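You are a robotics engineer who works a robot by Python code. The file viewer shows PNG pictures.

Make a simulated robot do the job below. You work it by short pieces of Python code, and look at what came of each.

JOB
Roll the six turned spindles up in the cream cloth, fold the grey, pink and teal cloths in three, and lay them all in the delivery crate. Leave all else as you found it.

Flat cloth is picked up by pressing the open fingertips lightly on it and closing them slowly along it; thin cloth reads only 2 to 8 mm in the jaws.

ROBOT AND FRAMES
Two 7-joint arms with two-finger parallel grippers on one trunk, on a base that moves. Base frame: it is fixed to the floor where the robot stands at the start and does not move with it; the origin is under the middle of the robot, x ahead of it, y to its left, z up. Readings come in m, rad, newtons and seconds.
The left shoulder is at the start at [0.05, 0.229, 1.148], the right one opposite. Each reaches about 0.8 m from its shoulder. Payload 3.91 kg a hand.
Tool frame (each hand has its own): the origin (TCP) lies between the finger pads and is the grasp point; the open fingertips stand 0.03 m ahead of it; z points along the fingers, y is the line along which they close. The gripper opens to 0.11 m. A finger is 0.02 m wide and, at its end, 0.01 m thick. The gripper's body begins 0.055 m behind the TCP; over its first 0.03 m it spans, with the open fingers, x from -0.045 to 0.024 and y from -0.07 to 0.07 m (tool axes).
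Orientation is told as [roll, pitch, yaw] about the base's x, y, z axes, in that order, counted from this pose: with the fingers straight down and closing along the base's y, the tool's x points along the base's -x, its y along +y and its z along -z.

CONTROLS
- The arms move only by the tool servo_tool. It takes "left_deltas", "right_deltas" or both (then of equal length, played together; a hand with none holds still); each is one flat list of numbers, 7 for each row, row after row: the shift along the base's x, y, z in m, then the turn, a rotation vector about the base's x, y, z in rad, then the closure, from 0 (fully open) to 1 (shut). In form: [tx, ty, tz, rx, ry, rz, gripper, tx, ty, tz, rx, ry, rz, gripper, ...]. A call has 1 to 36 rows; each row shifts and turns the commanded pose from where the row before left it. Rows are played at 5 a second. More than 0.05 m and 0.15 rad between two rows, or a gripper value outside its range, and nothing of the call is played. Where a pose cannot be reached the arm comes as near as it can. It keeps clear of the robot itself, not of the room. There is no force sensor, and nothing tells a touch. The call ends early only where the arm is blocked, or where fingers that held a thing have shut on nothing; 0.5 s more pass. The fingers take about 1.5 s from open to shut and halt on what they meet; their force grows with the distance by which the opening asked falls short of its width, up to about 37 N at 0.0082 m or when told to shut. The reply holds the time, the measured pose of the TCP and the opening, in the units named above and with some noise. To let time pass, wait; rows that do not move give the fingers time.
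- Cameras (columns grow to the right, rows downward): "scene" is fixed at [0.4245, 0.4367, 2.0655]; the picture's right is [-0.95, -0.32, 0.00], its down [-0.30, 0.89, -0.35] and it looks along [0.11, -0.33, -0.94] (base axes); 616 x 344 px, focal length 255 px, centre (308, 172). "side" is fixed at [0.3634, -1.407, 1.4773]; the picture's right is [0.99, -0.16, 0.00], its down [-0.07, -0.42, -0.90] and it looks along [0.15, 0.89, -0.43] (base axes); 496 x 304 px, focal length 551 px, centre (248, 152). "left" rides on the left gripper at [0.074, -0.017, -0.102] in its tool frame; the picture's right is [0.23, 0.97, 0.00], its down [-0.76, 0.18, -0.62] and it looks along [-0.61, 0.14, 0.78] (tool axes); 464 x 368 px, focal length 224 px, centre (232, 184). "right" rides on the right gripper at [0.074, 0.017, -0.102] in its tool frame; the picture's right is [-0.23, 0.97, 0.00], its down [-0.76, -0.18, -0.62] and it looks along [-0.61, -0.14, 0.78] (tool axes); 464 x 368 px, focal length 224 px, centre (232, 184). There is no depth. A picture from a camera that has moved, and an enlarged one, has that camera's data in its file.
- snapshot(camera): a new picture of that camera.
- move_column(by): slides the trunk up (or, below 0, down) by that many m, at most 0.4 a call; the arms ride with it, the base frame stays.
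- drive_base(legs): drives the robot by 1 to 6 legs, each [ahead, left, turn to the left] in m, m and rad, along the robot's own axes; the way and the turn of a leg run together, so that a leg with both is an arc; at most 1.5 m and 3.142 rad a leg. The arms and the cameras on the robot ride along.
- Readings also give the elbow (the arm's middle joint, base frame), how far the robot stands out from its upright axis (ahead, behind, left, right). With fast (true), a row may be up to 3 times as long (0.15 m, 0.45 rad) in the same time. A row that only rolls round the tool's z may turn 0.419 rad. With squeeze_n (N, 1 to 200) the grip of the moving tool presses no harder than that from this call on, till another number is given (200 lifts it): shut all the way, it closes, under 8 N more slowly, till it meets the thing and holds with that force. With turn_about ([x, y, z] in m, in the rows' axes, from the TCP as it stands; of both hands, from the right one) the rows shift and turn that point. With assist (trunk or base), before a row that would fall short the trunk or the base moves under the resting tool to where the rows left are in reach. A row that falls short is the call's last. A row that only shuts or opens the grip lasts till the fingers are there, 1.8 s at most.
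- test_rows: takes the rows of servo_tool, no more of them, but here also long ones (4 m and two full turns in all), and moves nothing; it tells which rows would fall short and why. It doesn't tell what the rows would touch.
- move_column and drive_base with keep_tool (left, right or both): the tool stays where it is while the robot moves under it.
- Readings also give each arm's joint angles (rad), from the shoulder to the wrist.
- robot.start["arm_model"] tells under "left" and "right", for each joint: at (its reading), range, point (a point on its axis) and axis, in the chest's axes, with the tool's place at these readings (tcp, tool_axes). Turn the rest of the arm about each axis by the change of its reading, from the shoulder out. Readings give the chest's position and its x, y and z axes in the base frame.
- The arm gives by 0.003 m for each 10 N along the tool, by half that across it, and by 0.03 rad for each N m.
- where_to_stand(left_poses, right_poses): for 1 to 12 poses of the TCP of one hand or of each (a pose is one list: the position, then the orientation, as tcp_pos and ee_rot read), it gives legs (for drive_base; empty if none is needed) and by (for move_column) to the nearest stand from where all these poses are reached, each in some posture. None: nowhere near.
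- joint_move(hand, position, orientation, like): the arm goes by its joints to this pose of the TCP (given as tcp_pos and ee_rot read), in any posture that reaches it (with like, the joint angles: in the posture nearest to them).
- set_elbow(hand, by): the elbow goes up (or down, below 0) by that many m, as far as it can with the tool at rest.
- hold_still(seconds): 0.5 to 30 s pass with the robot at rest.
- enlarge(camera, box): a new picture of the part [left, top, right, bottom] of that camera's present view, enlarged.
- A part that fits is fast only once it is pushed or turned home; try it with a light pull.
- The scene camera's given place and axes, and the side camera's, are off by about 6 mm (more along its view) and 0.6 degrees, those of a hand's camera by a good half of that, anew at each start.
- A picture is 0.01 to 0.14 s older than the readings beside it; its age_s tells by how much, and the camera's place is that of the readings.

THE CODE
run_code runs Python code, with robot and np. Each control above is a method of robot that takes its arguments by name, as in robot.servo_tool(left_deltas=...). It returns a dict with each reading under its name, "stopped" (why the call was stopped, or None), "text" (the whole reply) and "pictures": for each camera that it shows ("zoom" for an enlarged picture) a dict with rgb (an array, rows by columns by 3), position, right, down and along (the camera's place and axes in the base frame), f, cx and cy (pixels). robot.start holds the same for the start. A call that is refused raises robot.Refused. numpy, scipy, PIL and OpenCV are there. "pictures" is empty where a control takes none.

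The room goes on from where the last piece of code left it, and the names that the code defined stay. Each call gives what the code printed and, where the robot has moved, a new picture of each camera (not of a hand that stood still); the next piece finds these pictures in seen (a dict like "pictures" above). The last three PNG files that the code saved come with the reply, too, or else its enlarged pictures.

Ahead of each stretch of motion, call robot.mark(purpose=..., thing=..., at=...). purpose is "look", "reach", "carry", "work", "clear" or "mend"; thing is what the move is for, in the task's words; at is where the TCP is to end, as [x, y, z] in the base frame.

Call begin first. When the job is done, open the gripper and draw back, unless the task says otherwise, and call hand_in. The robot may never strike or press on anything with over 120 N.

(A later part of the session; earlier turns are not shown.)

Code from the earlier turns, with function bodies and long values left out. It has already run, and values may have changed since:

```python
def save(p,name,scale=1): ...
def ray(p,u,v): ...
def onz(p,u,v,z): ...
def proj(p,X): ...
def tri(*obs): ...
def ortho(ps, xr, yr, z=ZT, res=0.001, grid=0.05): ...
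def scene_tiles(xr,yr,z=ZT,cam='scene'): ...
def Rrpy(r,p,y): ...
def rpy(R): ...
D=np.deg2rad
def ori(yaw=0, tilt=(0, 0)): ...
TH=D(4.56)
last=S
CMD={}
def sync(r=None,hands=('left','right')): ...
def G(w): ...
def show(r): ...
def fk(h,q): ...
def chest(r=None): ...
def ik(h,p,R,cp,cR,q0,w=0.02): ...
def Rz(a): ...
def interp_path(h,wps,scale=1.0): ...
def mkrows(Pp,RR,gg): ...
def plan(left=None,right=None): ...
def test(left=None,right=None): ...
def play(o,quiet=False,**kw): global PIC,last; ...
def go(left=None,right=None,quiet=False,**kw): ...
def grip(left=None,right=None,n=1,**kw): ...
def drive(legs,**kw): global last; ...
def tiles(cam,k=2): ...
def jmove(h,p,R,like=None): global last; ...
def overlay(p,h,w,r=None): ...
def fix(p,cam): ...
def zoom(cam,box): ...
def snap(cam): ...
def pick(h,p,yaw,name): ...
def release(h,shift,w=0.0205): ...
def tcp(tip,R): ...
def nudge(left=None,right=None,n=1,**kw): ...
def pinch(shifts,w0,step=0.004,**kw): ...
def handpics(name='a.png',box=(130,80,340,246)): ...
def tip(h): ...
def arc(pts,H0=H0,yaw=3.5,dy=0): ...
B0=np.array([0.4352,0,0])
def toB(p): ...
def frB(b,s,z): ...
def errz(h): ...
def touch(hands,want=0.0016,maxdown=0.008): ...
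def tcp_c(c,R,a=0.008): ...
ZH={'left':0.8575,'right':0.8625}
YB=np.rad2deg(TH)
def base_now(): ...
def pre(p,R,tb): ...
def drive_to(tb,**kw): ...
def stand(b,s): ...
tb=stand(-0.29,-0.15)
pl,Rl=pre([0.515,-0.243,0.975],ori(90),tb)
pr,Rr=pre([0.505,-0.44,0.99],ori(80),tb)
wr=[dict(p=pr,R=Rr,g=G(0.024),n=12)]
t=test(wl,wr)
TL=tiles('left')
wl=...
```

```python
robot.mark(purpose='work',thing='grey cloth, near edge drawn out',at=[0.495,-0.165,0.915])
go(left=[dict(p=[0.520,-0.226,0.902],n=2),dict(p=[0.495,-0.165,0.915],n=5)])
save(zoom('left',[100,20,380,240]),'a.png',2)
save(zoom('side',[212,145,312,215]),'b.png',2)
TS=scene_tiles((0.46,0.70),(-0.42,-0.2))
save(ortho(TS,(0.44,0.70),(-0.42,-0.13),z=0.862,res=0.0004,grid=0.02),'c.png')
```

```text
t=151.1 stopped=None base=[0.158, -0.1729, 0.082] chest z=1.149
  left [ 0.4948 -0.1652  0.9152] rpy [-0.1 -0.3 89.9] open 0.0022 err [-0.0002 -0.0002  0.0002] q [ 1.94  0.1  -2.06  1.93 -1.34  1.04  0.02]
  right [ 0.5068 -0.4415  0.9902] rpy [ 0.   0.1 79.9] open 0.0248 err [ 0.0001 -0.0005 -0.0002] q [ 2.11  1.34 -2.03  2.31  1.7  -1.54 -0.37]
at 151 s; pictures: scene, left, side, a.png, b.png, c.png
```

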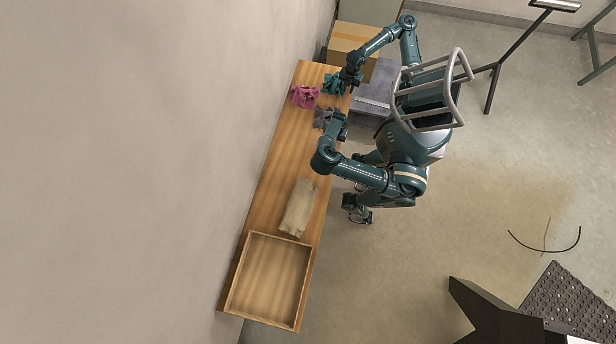

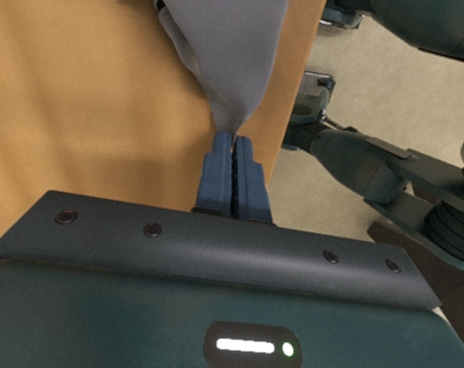

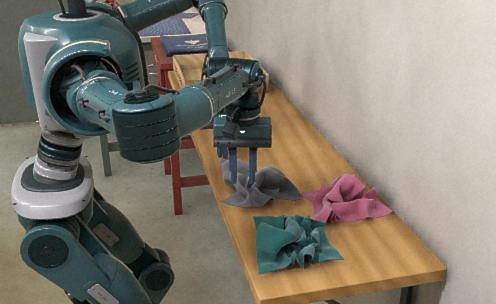

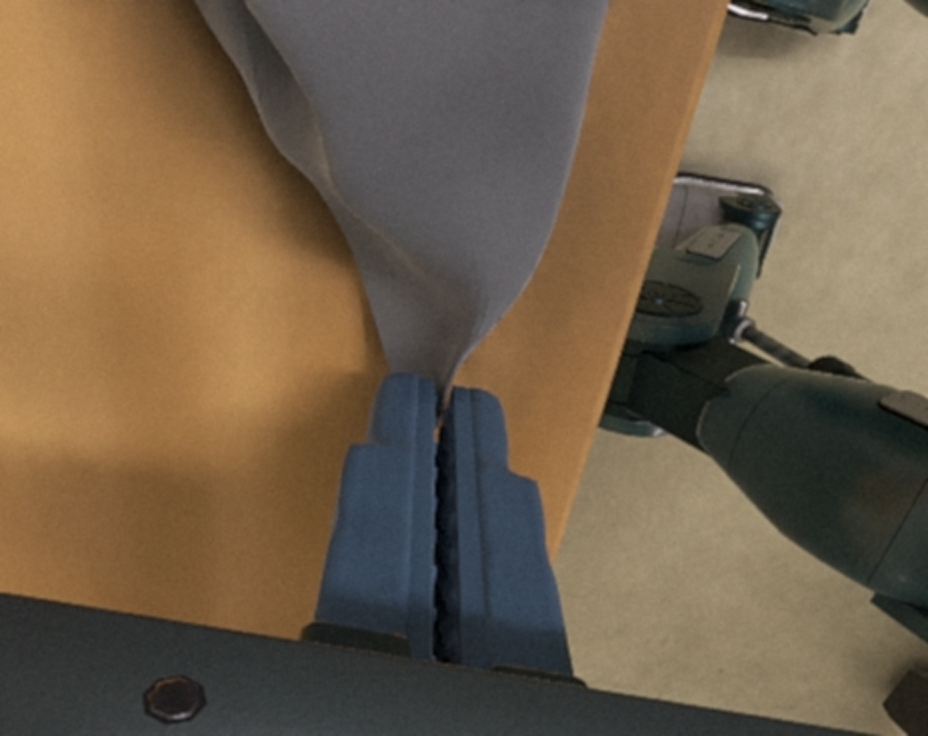

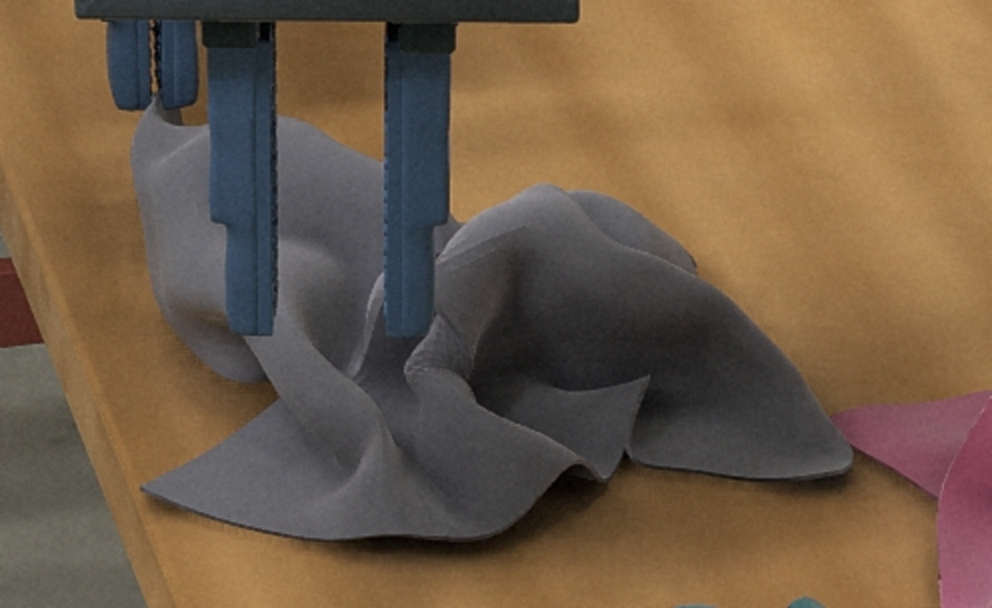

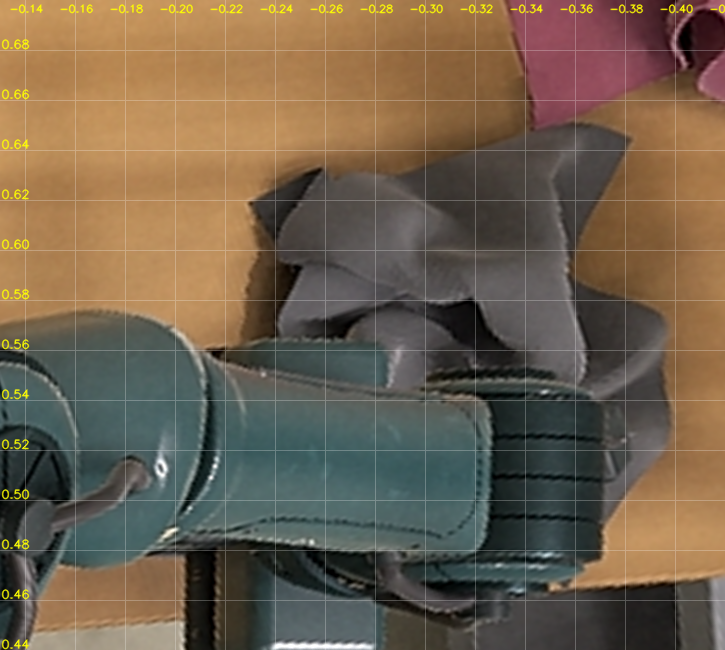

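```python
zs=zoom('side',[212,145,312,215])
print(onz(zs,140/2,489/2,0.865))
robot.mark(purpose='reach',thing='near-right corner of the grey cloth',at=[0.50,-0.355,0.892])
go(right=[dict(p=[0.498,-0.362,0.945],R=ori(80),n=5)])
TR=tiles('right')
save(ortho(TR,(0.45,0.59),(-0.42,-0.28),z=0.864,res=0.0002,grid=0.01),'a.png')
save(zoom('side',[212,145,312,215]),'b.png',2)
```

```text
[ 0.473  -0.3641  0.865 ]
t=152.6 stopped=None base=[0.158, -0.1729, 0.082] chest z=1.149
  left [ 0.4947 -0.1657  0.9149] rpy [-0.1 -0.3 89.9] open 0.0022 err [-0.0003 -0.0007 -0.0001] q [ 1.94  0.1  -2.06  1.93 -1.34  1.04  0.02]
  right [ 0.4982 -0.3624  0.945 ] rpy [-0.1  0.1 79.8] open 0.0248 err [ 0.0002 -0.0004  0.    ] q [ 1.96  1.04 -2.05  2.35  1.61 -1.34 -0.05]
at 153 s; pictures: scene, right, side, a.png, b.png
```

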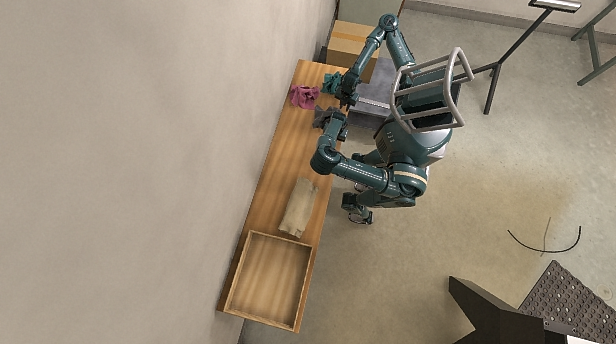

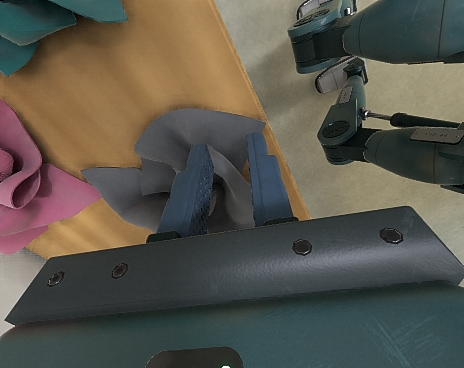

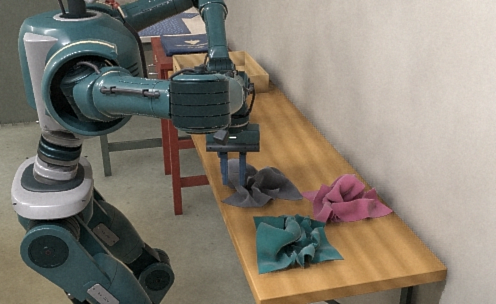

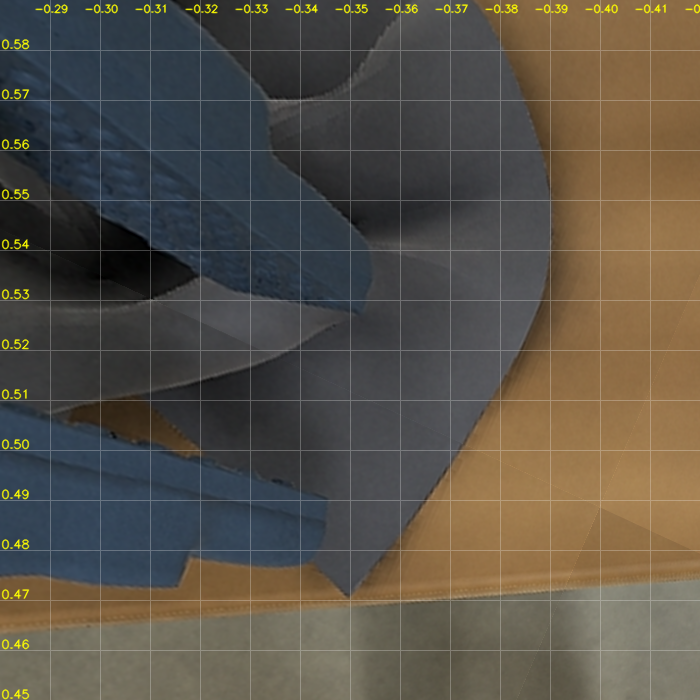

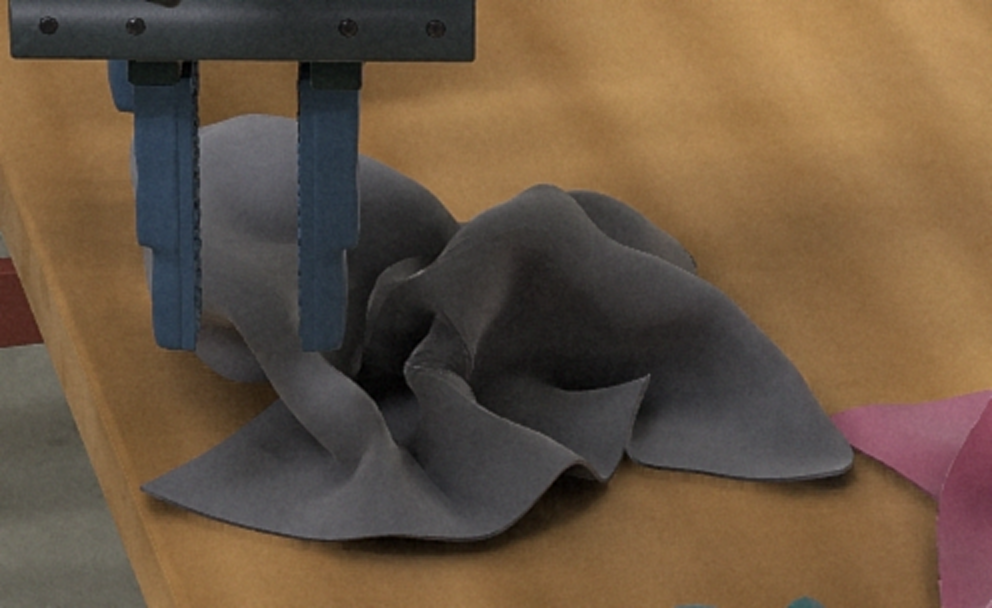

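```python
def closing(yaw): return np.array([np.sin(D(yaw)),-np.cos(D(yaw)),0])   # from near finger to far finger
wr=[dict(p=[0.4865,-0.347,0.905],R=ori(50),n=5),dict(p=[0.4865,-0.347,0.8915],n=3)]
t=test(right=wr); assert 'every row' in t['text']
go(right=wr,quiet=True)
touch(['right'])
a=zoom('right',[140,70,330,220])['rgb']
robot.mark(purpose='work',thing='near-right corner of the grey cloth, pinched',at=CMD['right']['p'].tolist())
r=pinch({'right':0.010*closing(50)},0.024)
save(np.hstack([a,zoom('right',[140,70,330,220])['rgb']]),'a.png')
```

```text
8 rows: every row is in reach
right give 0.0012 lowest tip z 0.8627 at [ 0.4867 -0.3478]
t=155.9 stopped=None base=[0.158, -0.1728, 0.082] chest z=1.149
  left [ 0.4945 -0.1655  0.9151] rpy [-0.1 -0.3 89.9] open 0.0022 err [-0.0005 -0.0005  0.0001] q [ 1.94  0.1  -2.06  1.93 -1.34  1.04  0.02]
  right [ 0.4933 -0.3532  0.8929] rpy [-0.2  0.  50.2] open 0.0018 err [-0.0009  0.0002  0.0014] q [ 1.82  0.98 -2.12  2.33  1.44 -1.23  0.55]
at 156 s; pictures: scene, right, side, a.png
```

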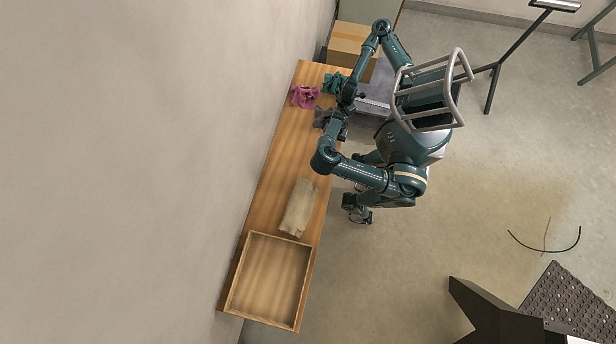

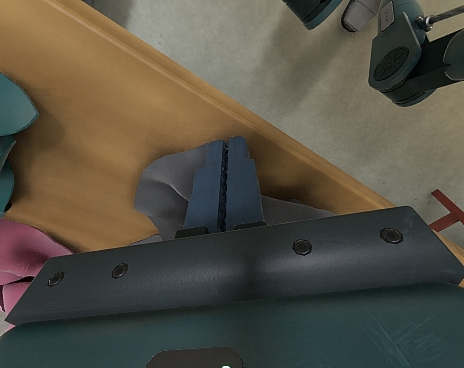

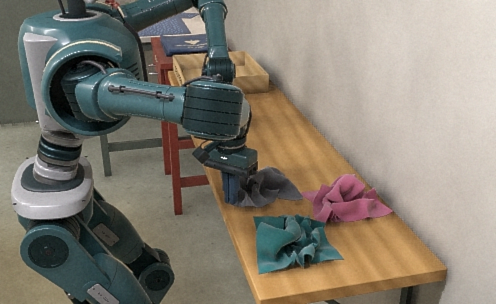

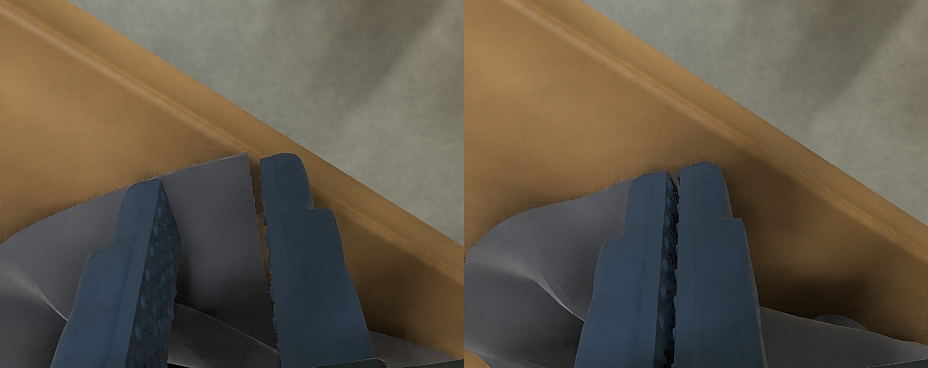

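```python
RB=ori(90+YB)
def both(pts,sep,sc,R=None):
    w={'left':[],'right':[]}
    for p in pts:
        b,hh,n=p[:3]; tl=p[3] if len(p)>3 else 0
        sp=p[4] if len(p)>4 else sep; c=p[5] if len(p)>5 else sc
        Rr=ori(90+YB,(tl,0))
        for h,sg in (('left',1),('right',-1)):
            w[h].append(dict(p=tcp(frB(b,c+sg*sp/2,ZH[h]+hh),Rr),R=Rr,n=n))
    return w
ZH={'left':0.8585,'right':0.8618}
print(toB(tip('left')),toB(tip('right')))
w=both([(0.035,0.10,5,0,0.19,-0.24),(0.01,0.24,7,0,0.20,-0.11)],0.2,-0.11)
robot.mark(purpose='work',thing='grey cloth, lifted to hang out',at=w['right'][-1]['p'].tolist())
t=test(**w); assert 'every row' in t['text']
go(**w)
save(zoom('side',[150,20,330,200]),'b.png',2)
handpics(box=(0,0,464,290))
```

```text
[ 0.0466 -0.1691  0.885 ] [ 0.0307 -0.357   0.8615]
18 rows: every row is in reach
t=159.9 stopped=None base=[0.158, -0.1729, 0.082] chest z=1.148
  left [ 0.4451 -0.0092  1.1289] rpy [ 0.   0.2 94.3] open 0.0022 err [-0.0009 -0.      0.0004] q [ 2.38  0.77 -1.8   2.19 -0.9   1.53 -0.23]
  right [ 0.4614 -0.2097  1.1314] rpy [ 0.  -0.1 94.6] open 0.0018 err [-0.0005 -0.0012 -0.0004] q [ 2.26  0.5  -1.65  2.07  2.22 -1.52 -0.04]
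at 160 s; pictures: scene, right, left, side, b.png, a.png
```

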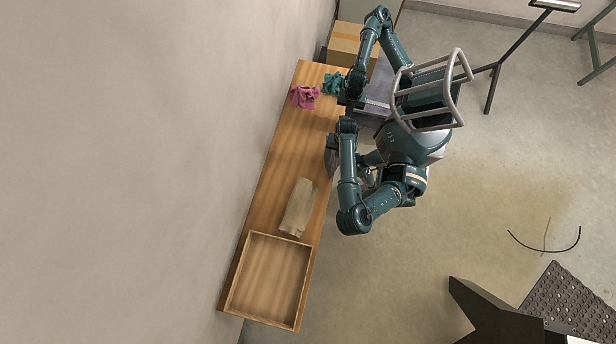

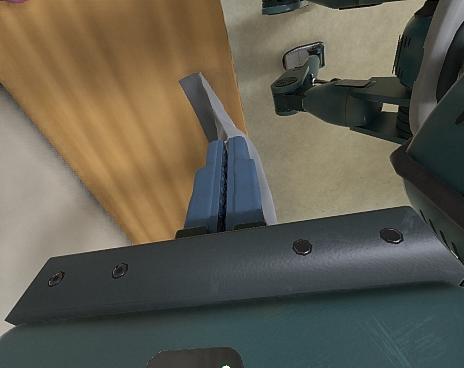

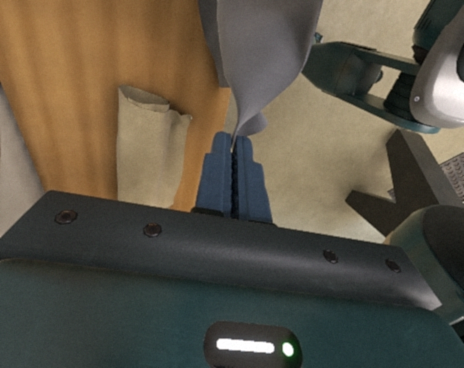

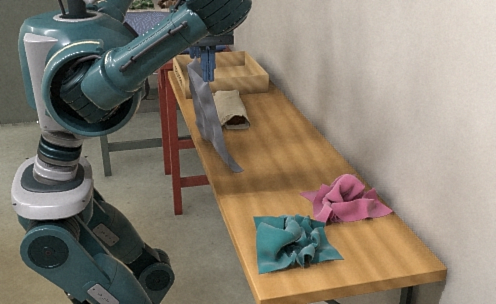

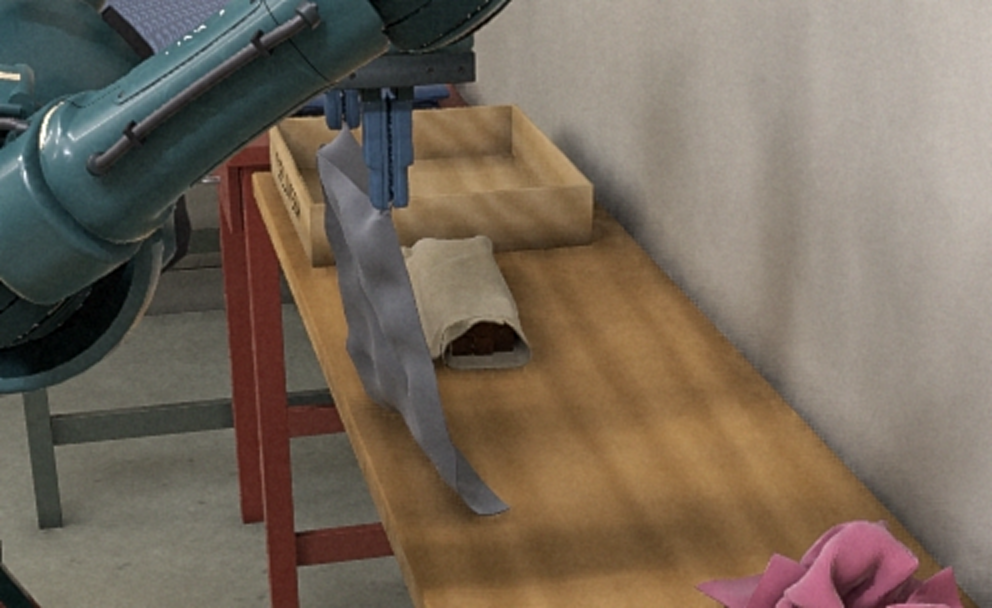

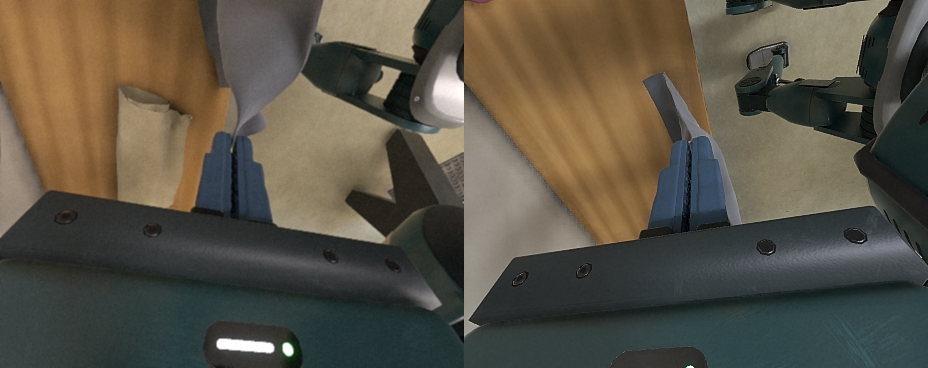

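```python
zs=zoom('side',[172,50,262,180]); save(zs,'a.png',3)
zc_=zoom('scene',[305,115,375,195]); save(zc_,'b.png',2)
zl=zoom('left',[160,0,360,160]); save(zl,'c.png',2)
```

```text
at 160 s; pictures: a.png, b.png, c.png
```

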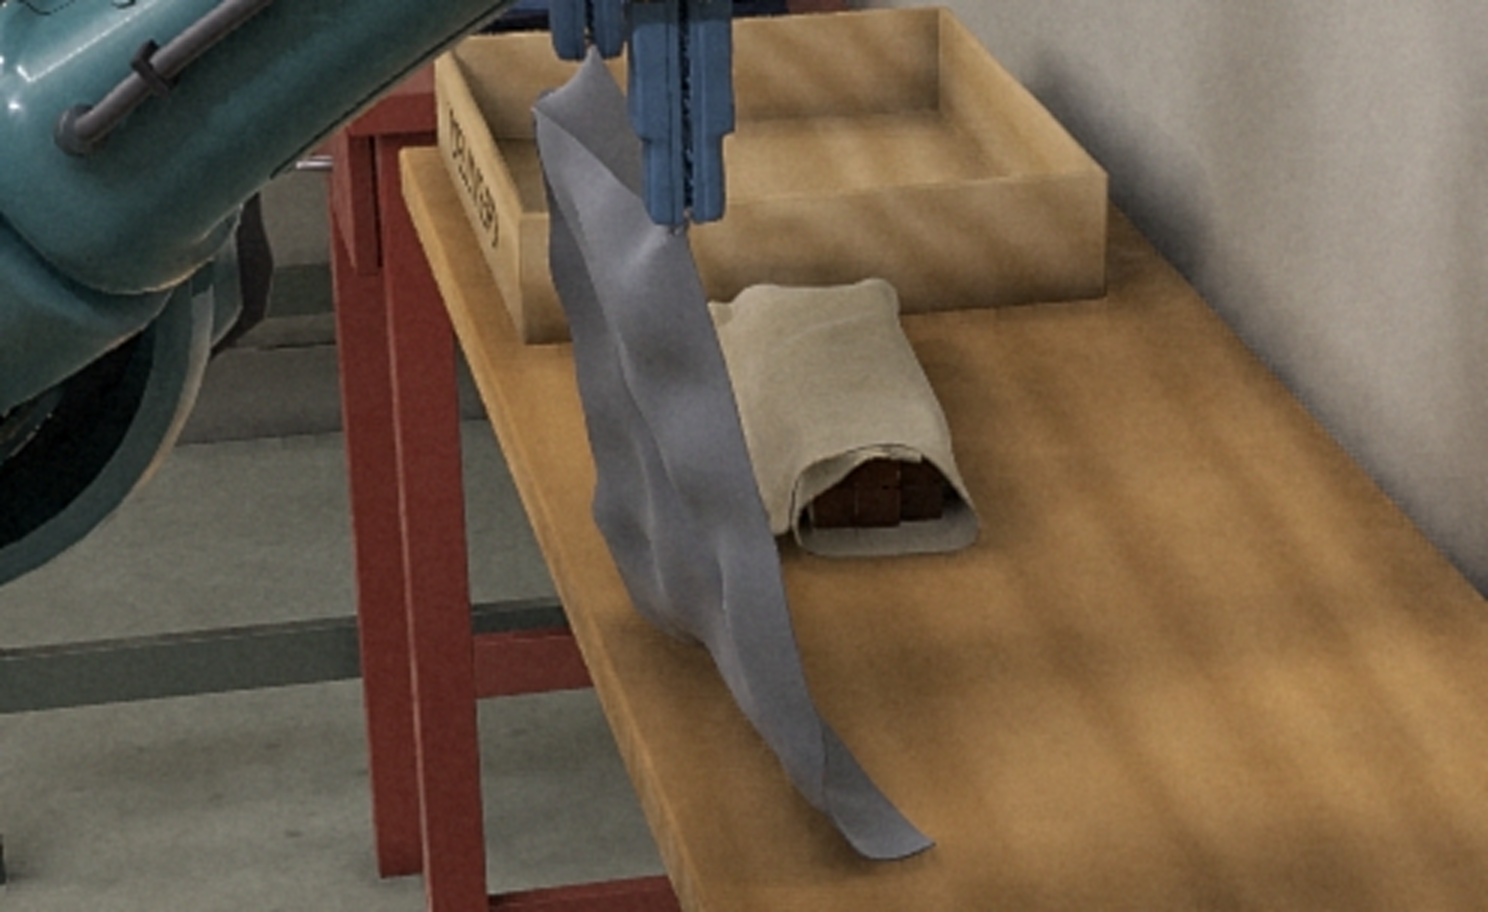

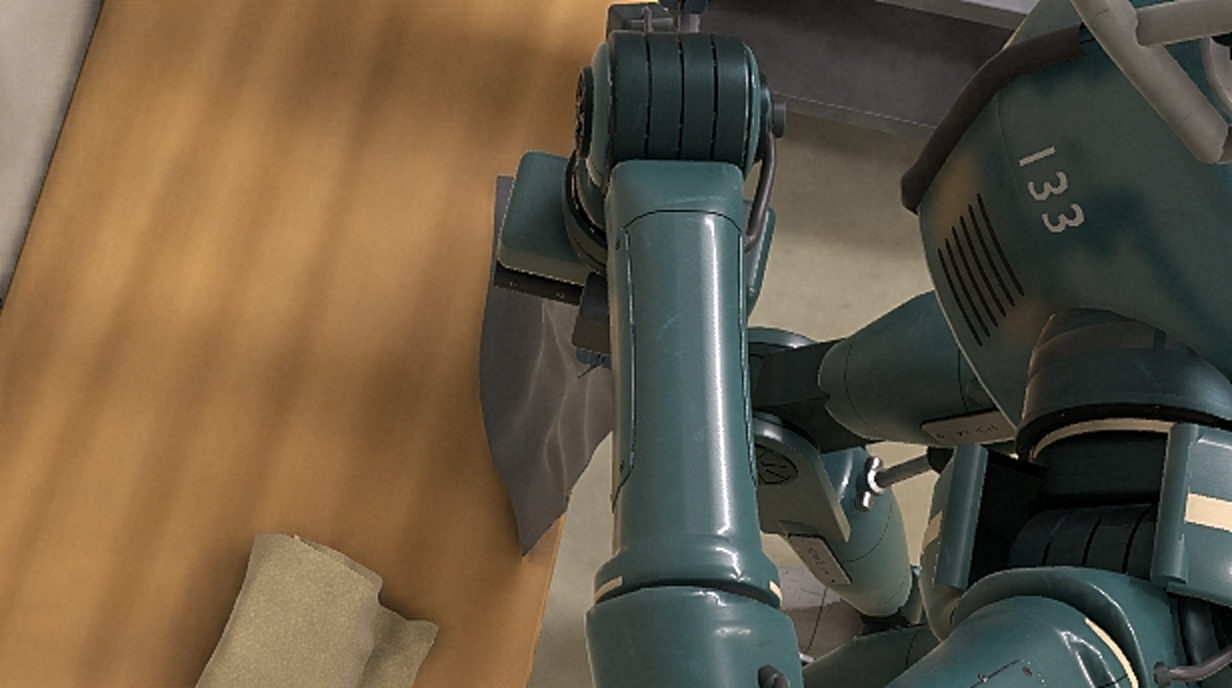

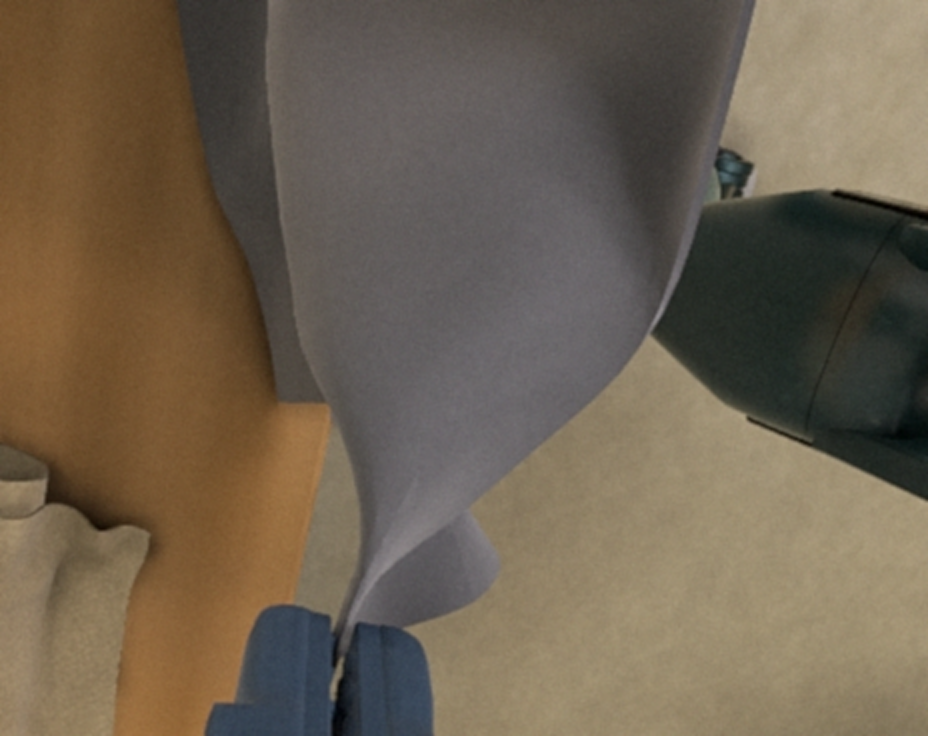

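```python
c1,e1=tri((zs,932/3,845/3),(zc_,497/2,177/2)); c2,e2=tri((zc_,522/2,556/2),(zl,278/2,401/2))
print(toB(c1),e1,toB(c2),e2,np.linalg.norm(c1-c2))
print(toB(onz(zs,932/3,845/3,0.862)),toB(onz(zc_,497/2,177/2,0.862)),toB(onz(zc_,522/2,556/2,0.862)),toB(onz(zl,278/2,401/2,0.862)))
print(toB(tip('left')),toB(tip('right')))
```

```text
[ 0.0911 -0.2222  0.8587] [0.0032, 0.0032] [0.0205 0.0179 0.8618] [0.0005, 0.0005] 0.2502918750255407
[ 0.093 -0.228  0.862] [ 0.0877 -0.2196  0.862 ] [0.02  0.018 0.862] [0.021  0.0179 0.862 ]
[ 0.01   -0.01    1.0985] [ 0.01   -0.21    1.1018]
at 160 s; pictures: none, as the robot has not moved
```

```python
w=both([(-0.02,0.272,4,-8,0.215),(-0.05,0.245,3,-15,0.226),(-0.04,0.10,6,-15,0.228)],0.228,-0.105)
robot.mark(purpose='work',thing='grey cloth, spread over the front edge',at=w['right'][-1]['p'].tolist())
t=test(**w); assert 'every row' in t['text']
go(**w)
save(zoom('side',[140,70,300,260]),'b.png',2)
handpics(box=(0,0,464,290))
```

```text
13 rows: every row is in reach
t=163.4 stopped=None base=[0.158, -0.1729, 0.082] chest z=1.148
  left [0.4019 0.0055 0.987 ] rpy [15.3  0.2 94.6] open 0.0022 err [-0.0005 -0.0009 -0.0005] q [ 2.09  0.82 -2.03  2.37 -1.09  1.32 -0.21]
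  right [ 0.4205 -0.2205  0.9903] rpy [15.2 -0.2 94.4] open 0.0018 err [ 0.      0.0004 -0.0005] q [ 1.99  0.49 -1.88  2.24  2.09 -1.25  0.  ]
at 164 s; pictures: scene, right, left, side, b.png, a.png
```

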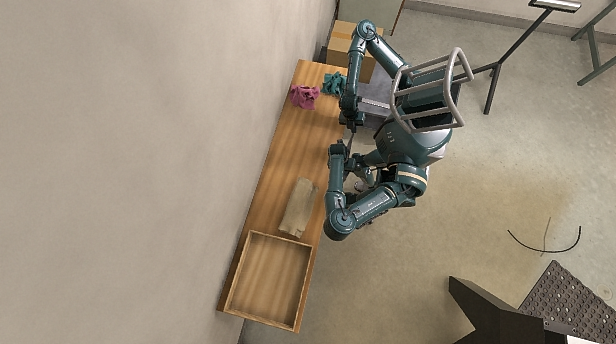

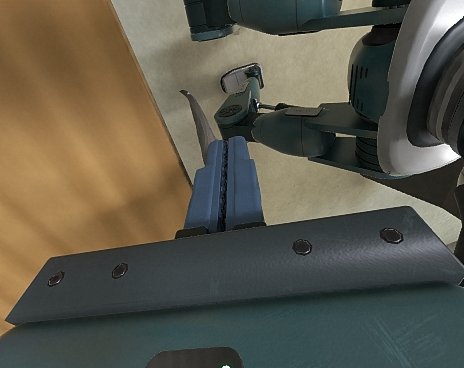

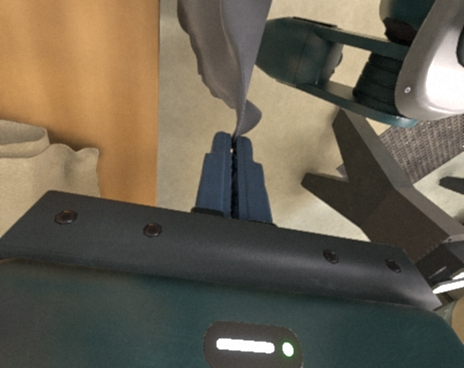

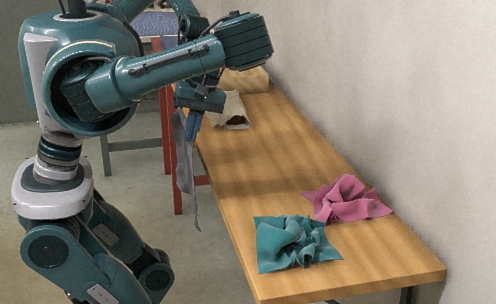

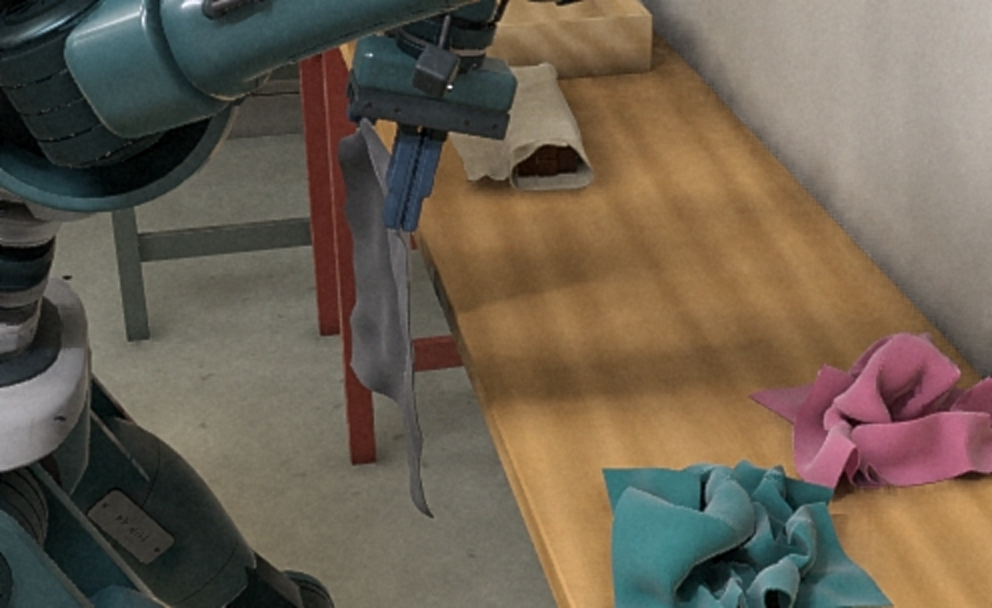

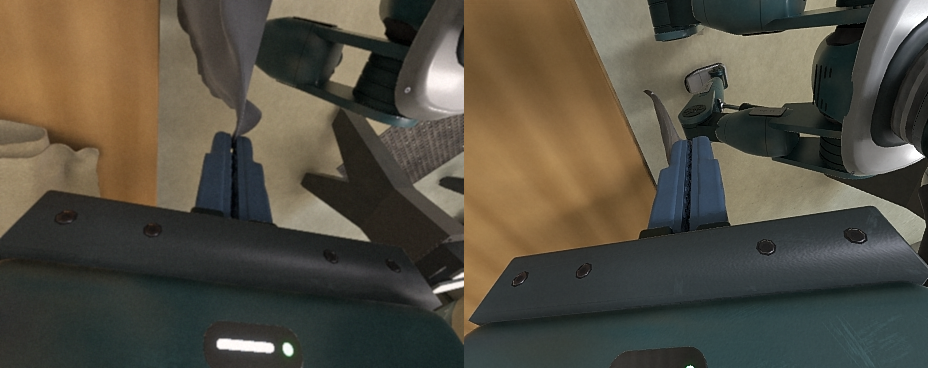

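```python
zs=zoom('side',[140,70,300,260]); zr=snap('right')
c,e=tri((zs,432/2,517/2),(zr,181,91)); print('bottom right',toB(c),e,'tip',toB(tip('right')),np.linalg.norm(c-tip('right')))
w=both([(0.02,0.04,3,-12),(0.12,0.035,4,-8),(0.23,0.05,4,0),(0.275,0.105,4,8)],0.229,-0.105)
t=test(**w); assert 'every row' in t['text']
robot.mark(purpose='work',thing='grey cloth, spread on the bench',at=w['right'][-1]['p'].tolist())
go(**w)
def orthoB(ps,br,sr,z=0.862,res=0.0005,grid=0.02):
    qs=[]
    M=Rz(-TH)
    for p in (ps if isinstance(ps,list) else [ps]):
        q=dict(p); q['position']=M@(np.array(p['position'])-B0)
        for k in ('right','down','along'): q[k]=M@np.array(p[k])
        qs.append(q)
    return ortho(qs,br,sr,z=z,res=res,grid=grid)
def top(br,sr,z=0.862,res=0.0005,grid=0.02):
    c=np.array([frB(b,s,0) for b in br for s in sr])
    return orthoB(scene_tiles((c[:,0].min(),c[:,0].max()),(c[:,1].min(),c[:,1].max())),br,sr,z,res,grid)
save(top((-0.02,0.36),(-0.30,0.08)),'a.png')
save(zoom('side',[180,80,360,200]),'b.png',2)
```

```text
bottom right [-0.019  -0.2021  0.6856] [0.0013, 0.0013] tip [-0.04   -0.219   0.9618] 0.2775539773984564
15 rows: every row is in reach
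t=167.3 stopped=None base=[0.158, -0.1728, 0.082] chest z=1.149
  left [0.7039 0.0304 0.9936] rpy [-7.9  0.1 94.5] open 0.0018 err [-0.0005 -0.0006  0.0004] q [ 1.92  0.5  -2.02  1.42 -1.32  1.27 -0.74]
  right [ 0.723  -0.1973  0.9969] rpy [-7.8 -0.3 94.5] open 0.0018 err [ 0.0004 -0.      0.0004] q [ 1.88  0.28 -1.95  1.3   1.83 -1.3  -0.61]
at 167 s; pictures: scene, right, left, side, a.png, b.png
```

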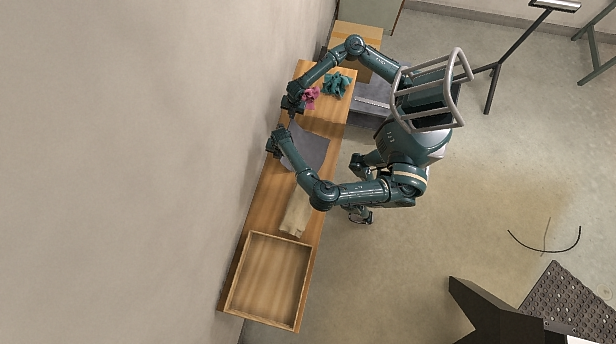

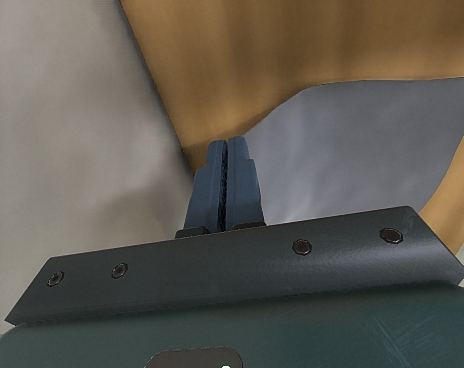

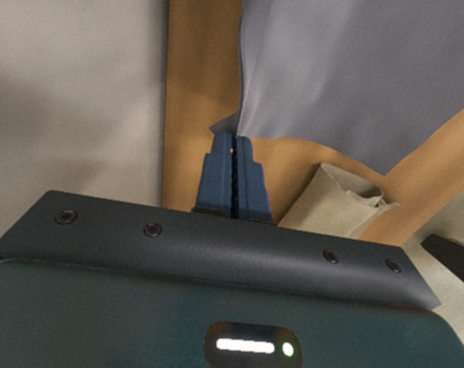

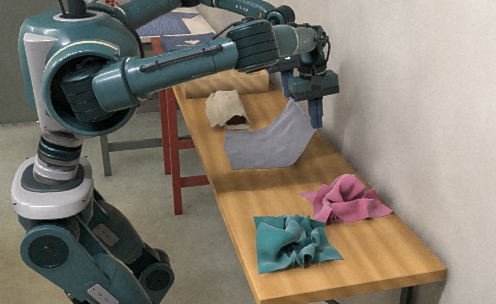

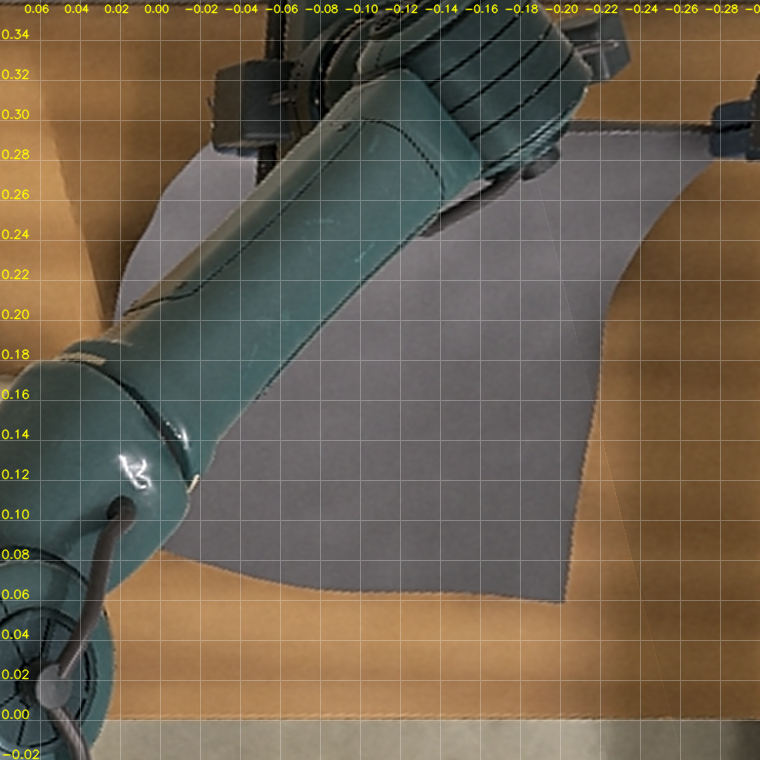

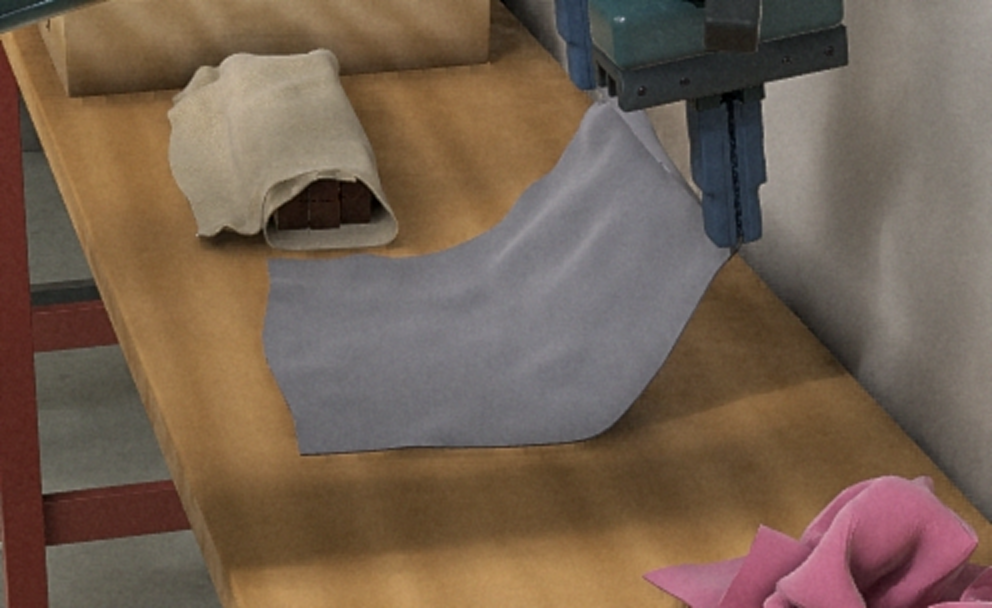

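```python
handpics(box=(170,90,300,193))
zs=zoom('side',[215,85,335,175])
save(zs,'b.png',2)
TL=tiles('left');TR=tiles('right')
save(np.hstack([orthoB([snap('side'),zs],(0.03,0.30),(-0.27,0.08),z=0.860,res=0.0006),orthoB(TL,(0.03,0.30),(-0.27,0.08),z=0.860,res=0.0006)]),'c.png')
```

```text
at 167 s; pictures: a.png, b.png, c.png
```

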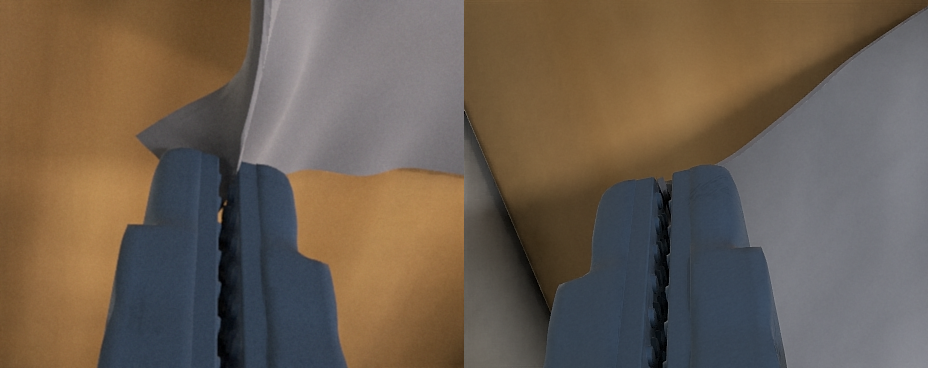

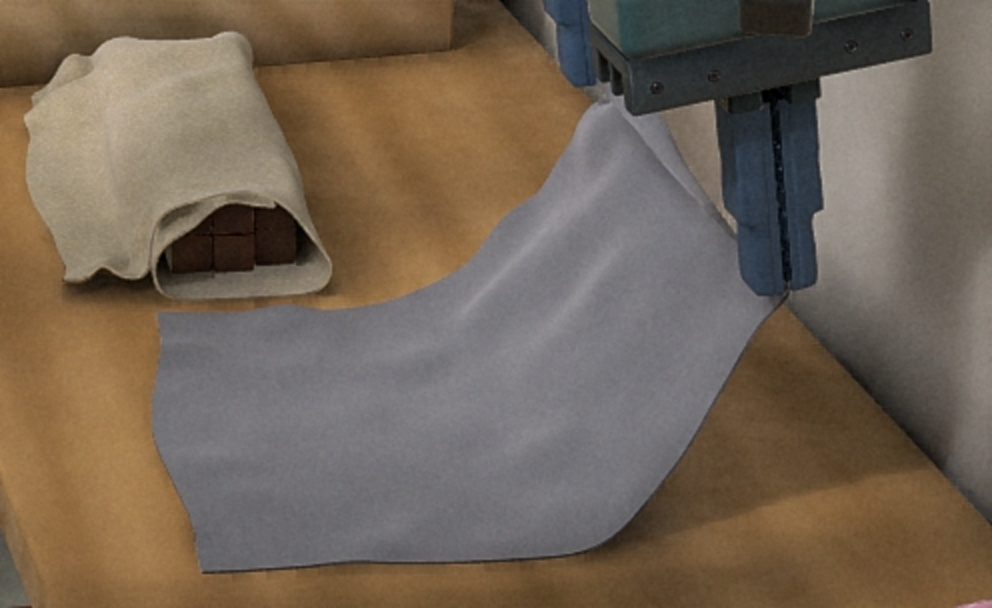

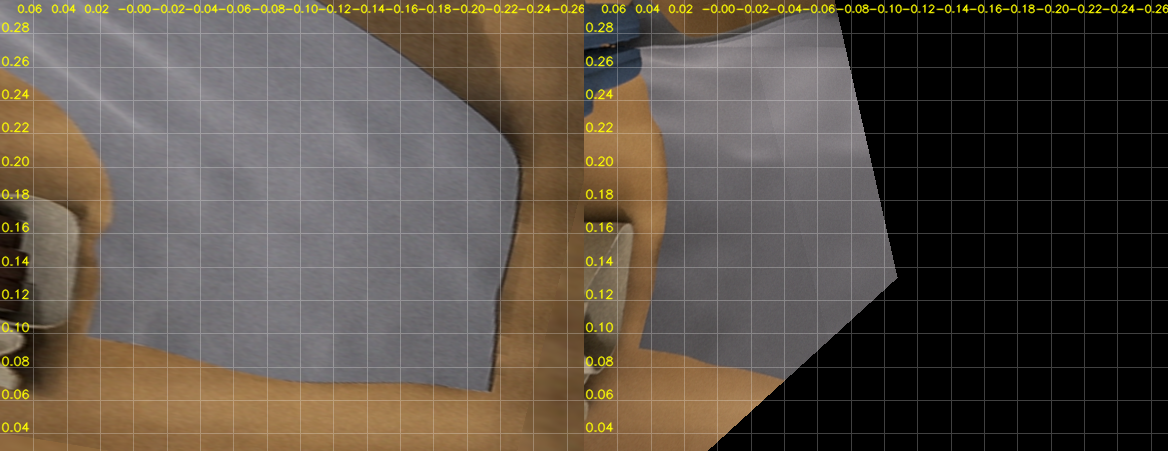

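```python
def wp(h,b,s,hh,tl=0,n=3,yaw=0,g=None):
    R=ori(90+YB+yaw,(tl,0)); d=dict(p=tcp(frB(b,s,ZH[h]+hh),R),R=R,n=n)
    if g is not None: d['g']=g
    return d
wl=[wp('left',0.273,0.010,0.108,8,4)]; wr=[wp('right',0.292,-0.2165,0.133,13,4)]
t=test(wl,wr); assert 'every row' in t['text']
go(wl,wr)
save(top((-0.02,0.36),(-0.30,0.08)),'a.png')
zs=zoom('side',[215,85,335,175]); save(zs,'b.png',2)
TL=tiles('left');TR=tiles('right')
save(np.hstack([orthoB(TL,(0.03,0.30),(-0.10,0.08),z=0.860,res=0.0005),orthoB(TR,(0.03,0.30),(-0.27,-0.05),z=0.863,res=0.0005)]),'c.png')
```

```text
4 rows: every row is in reach
t=168.5 stopped=None base=[0.158, -0.1728, 0.082] chest z=1.148
  left [0.7026 0.0311 0.9955] rpy [-7.9  0.1 94.5] open 0.0018 err [ 0.0002 -0.0002 -0.0007] q [ 1.93  0.5  -2.02  1.42 -1.32  1.27 -0.74]
  right [ 0.7376 -0.1934  1.0239] rpy [-12.9  -0.1  94.5] open 0.0018 err [ 0.0008 -0.0003 -0.0001] q [ 1.92  0.27 -1.94  1.29  1.78 -1.29 -0.6 ]
at 169 s; pictures: scene, right, side, a.png, b.png, c.png
```

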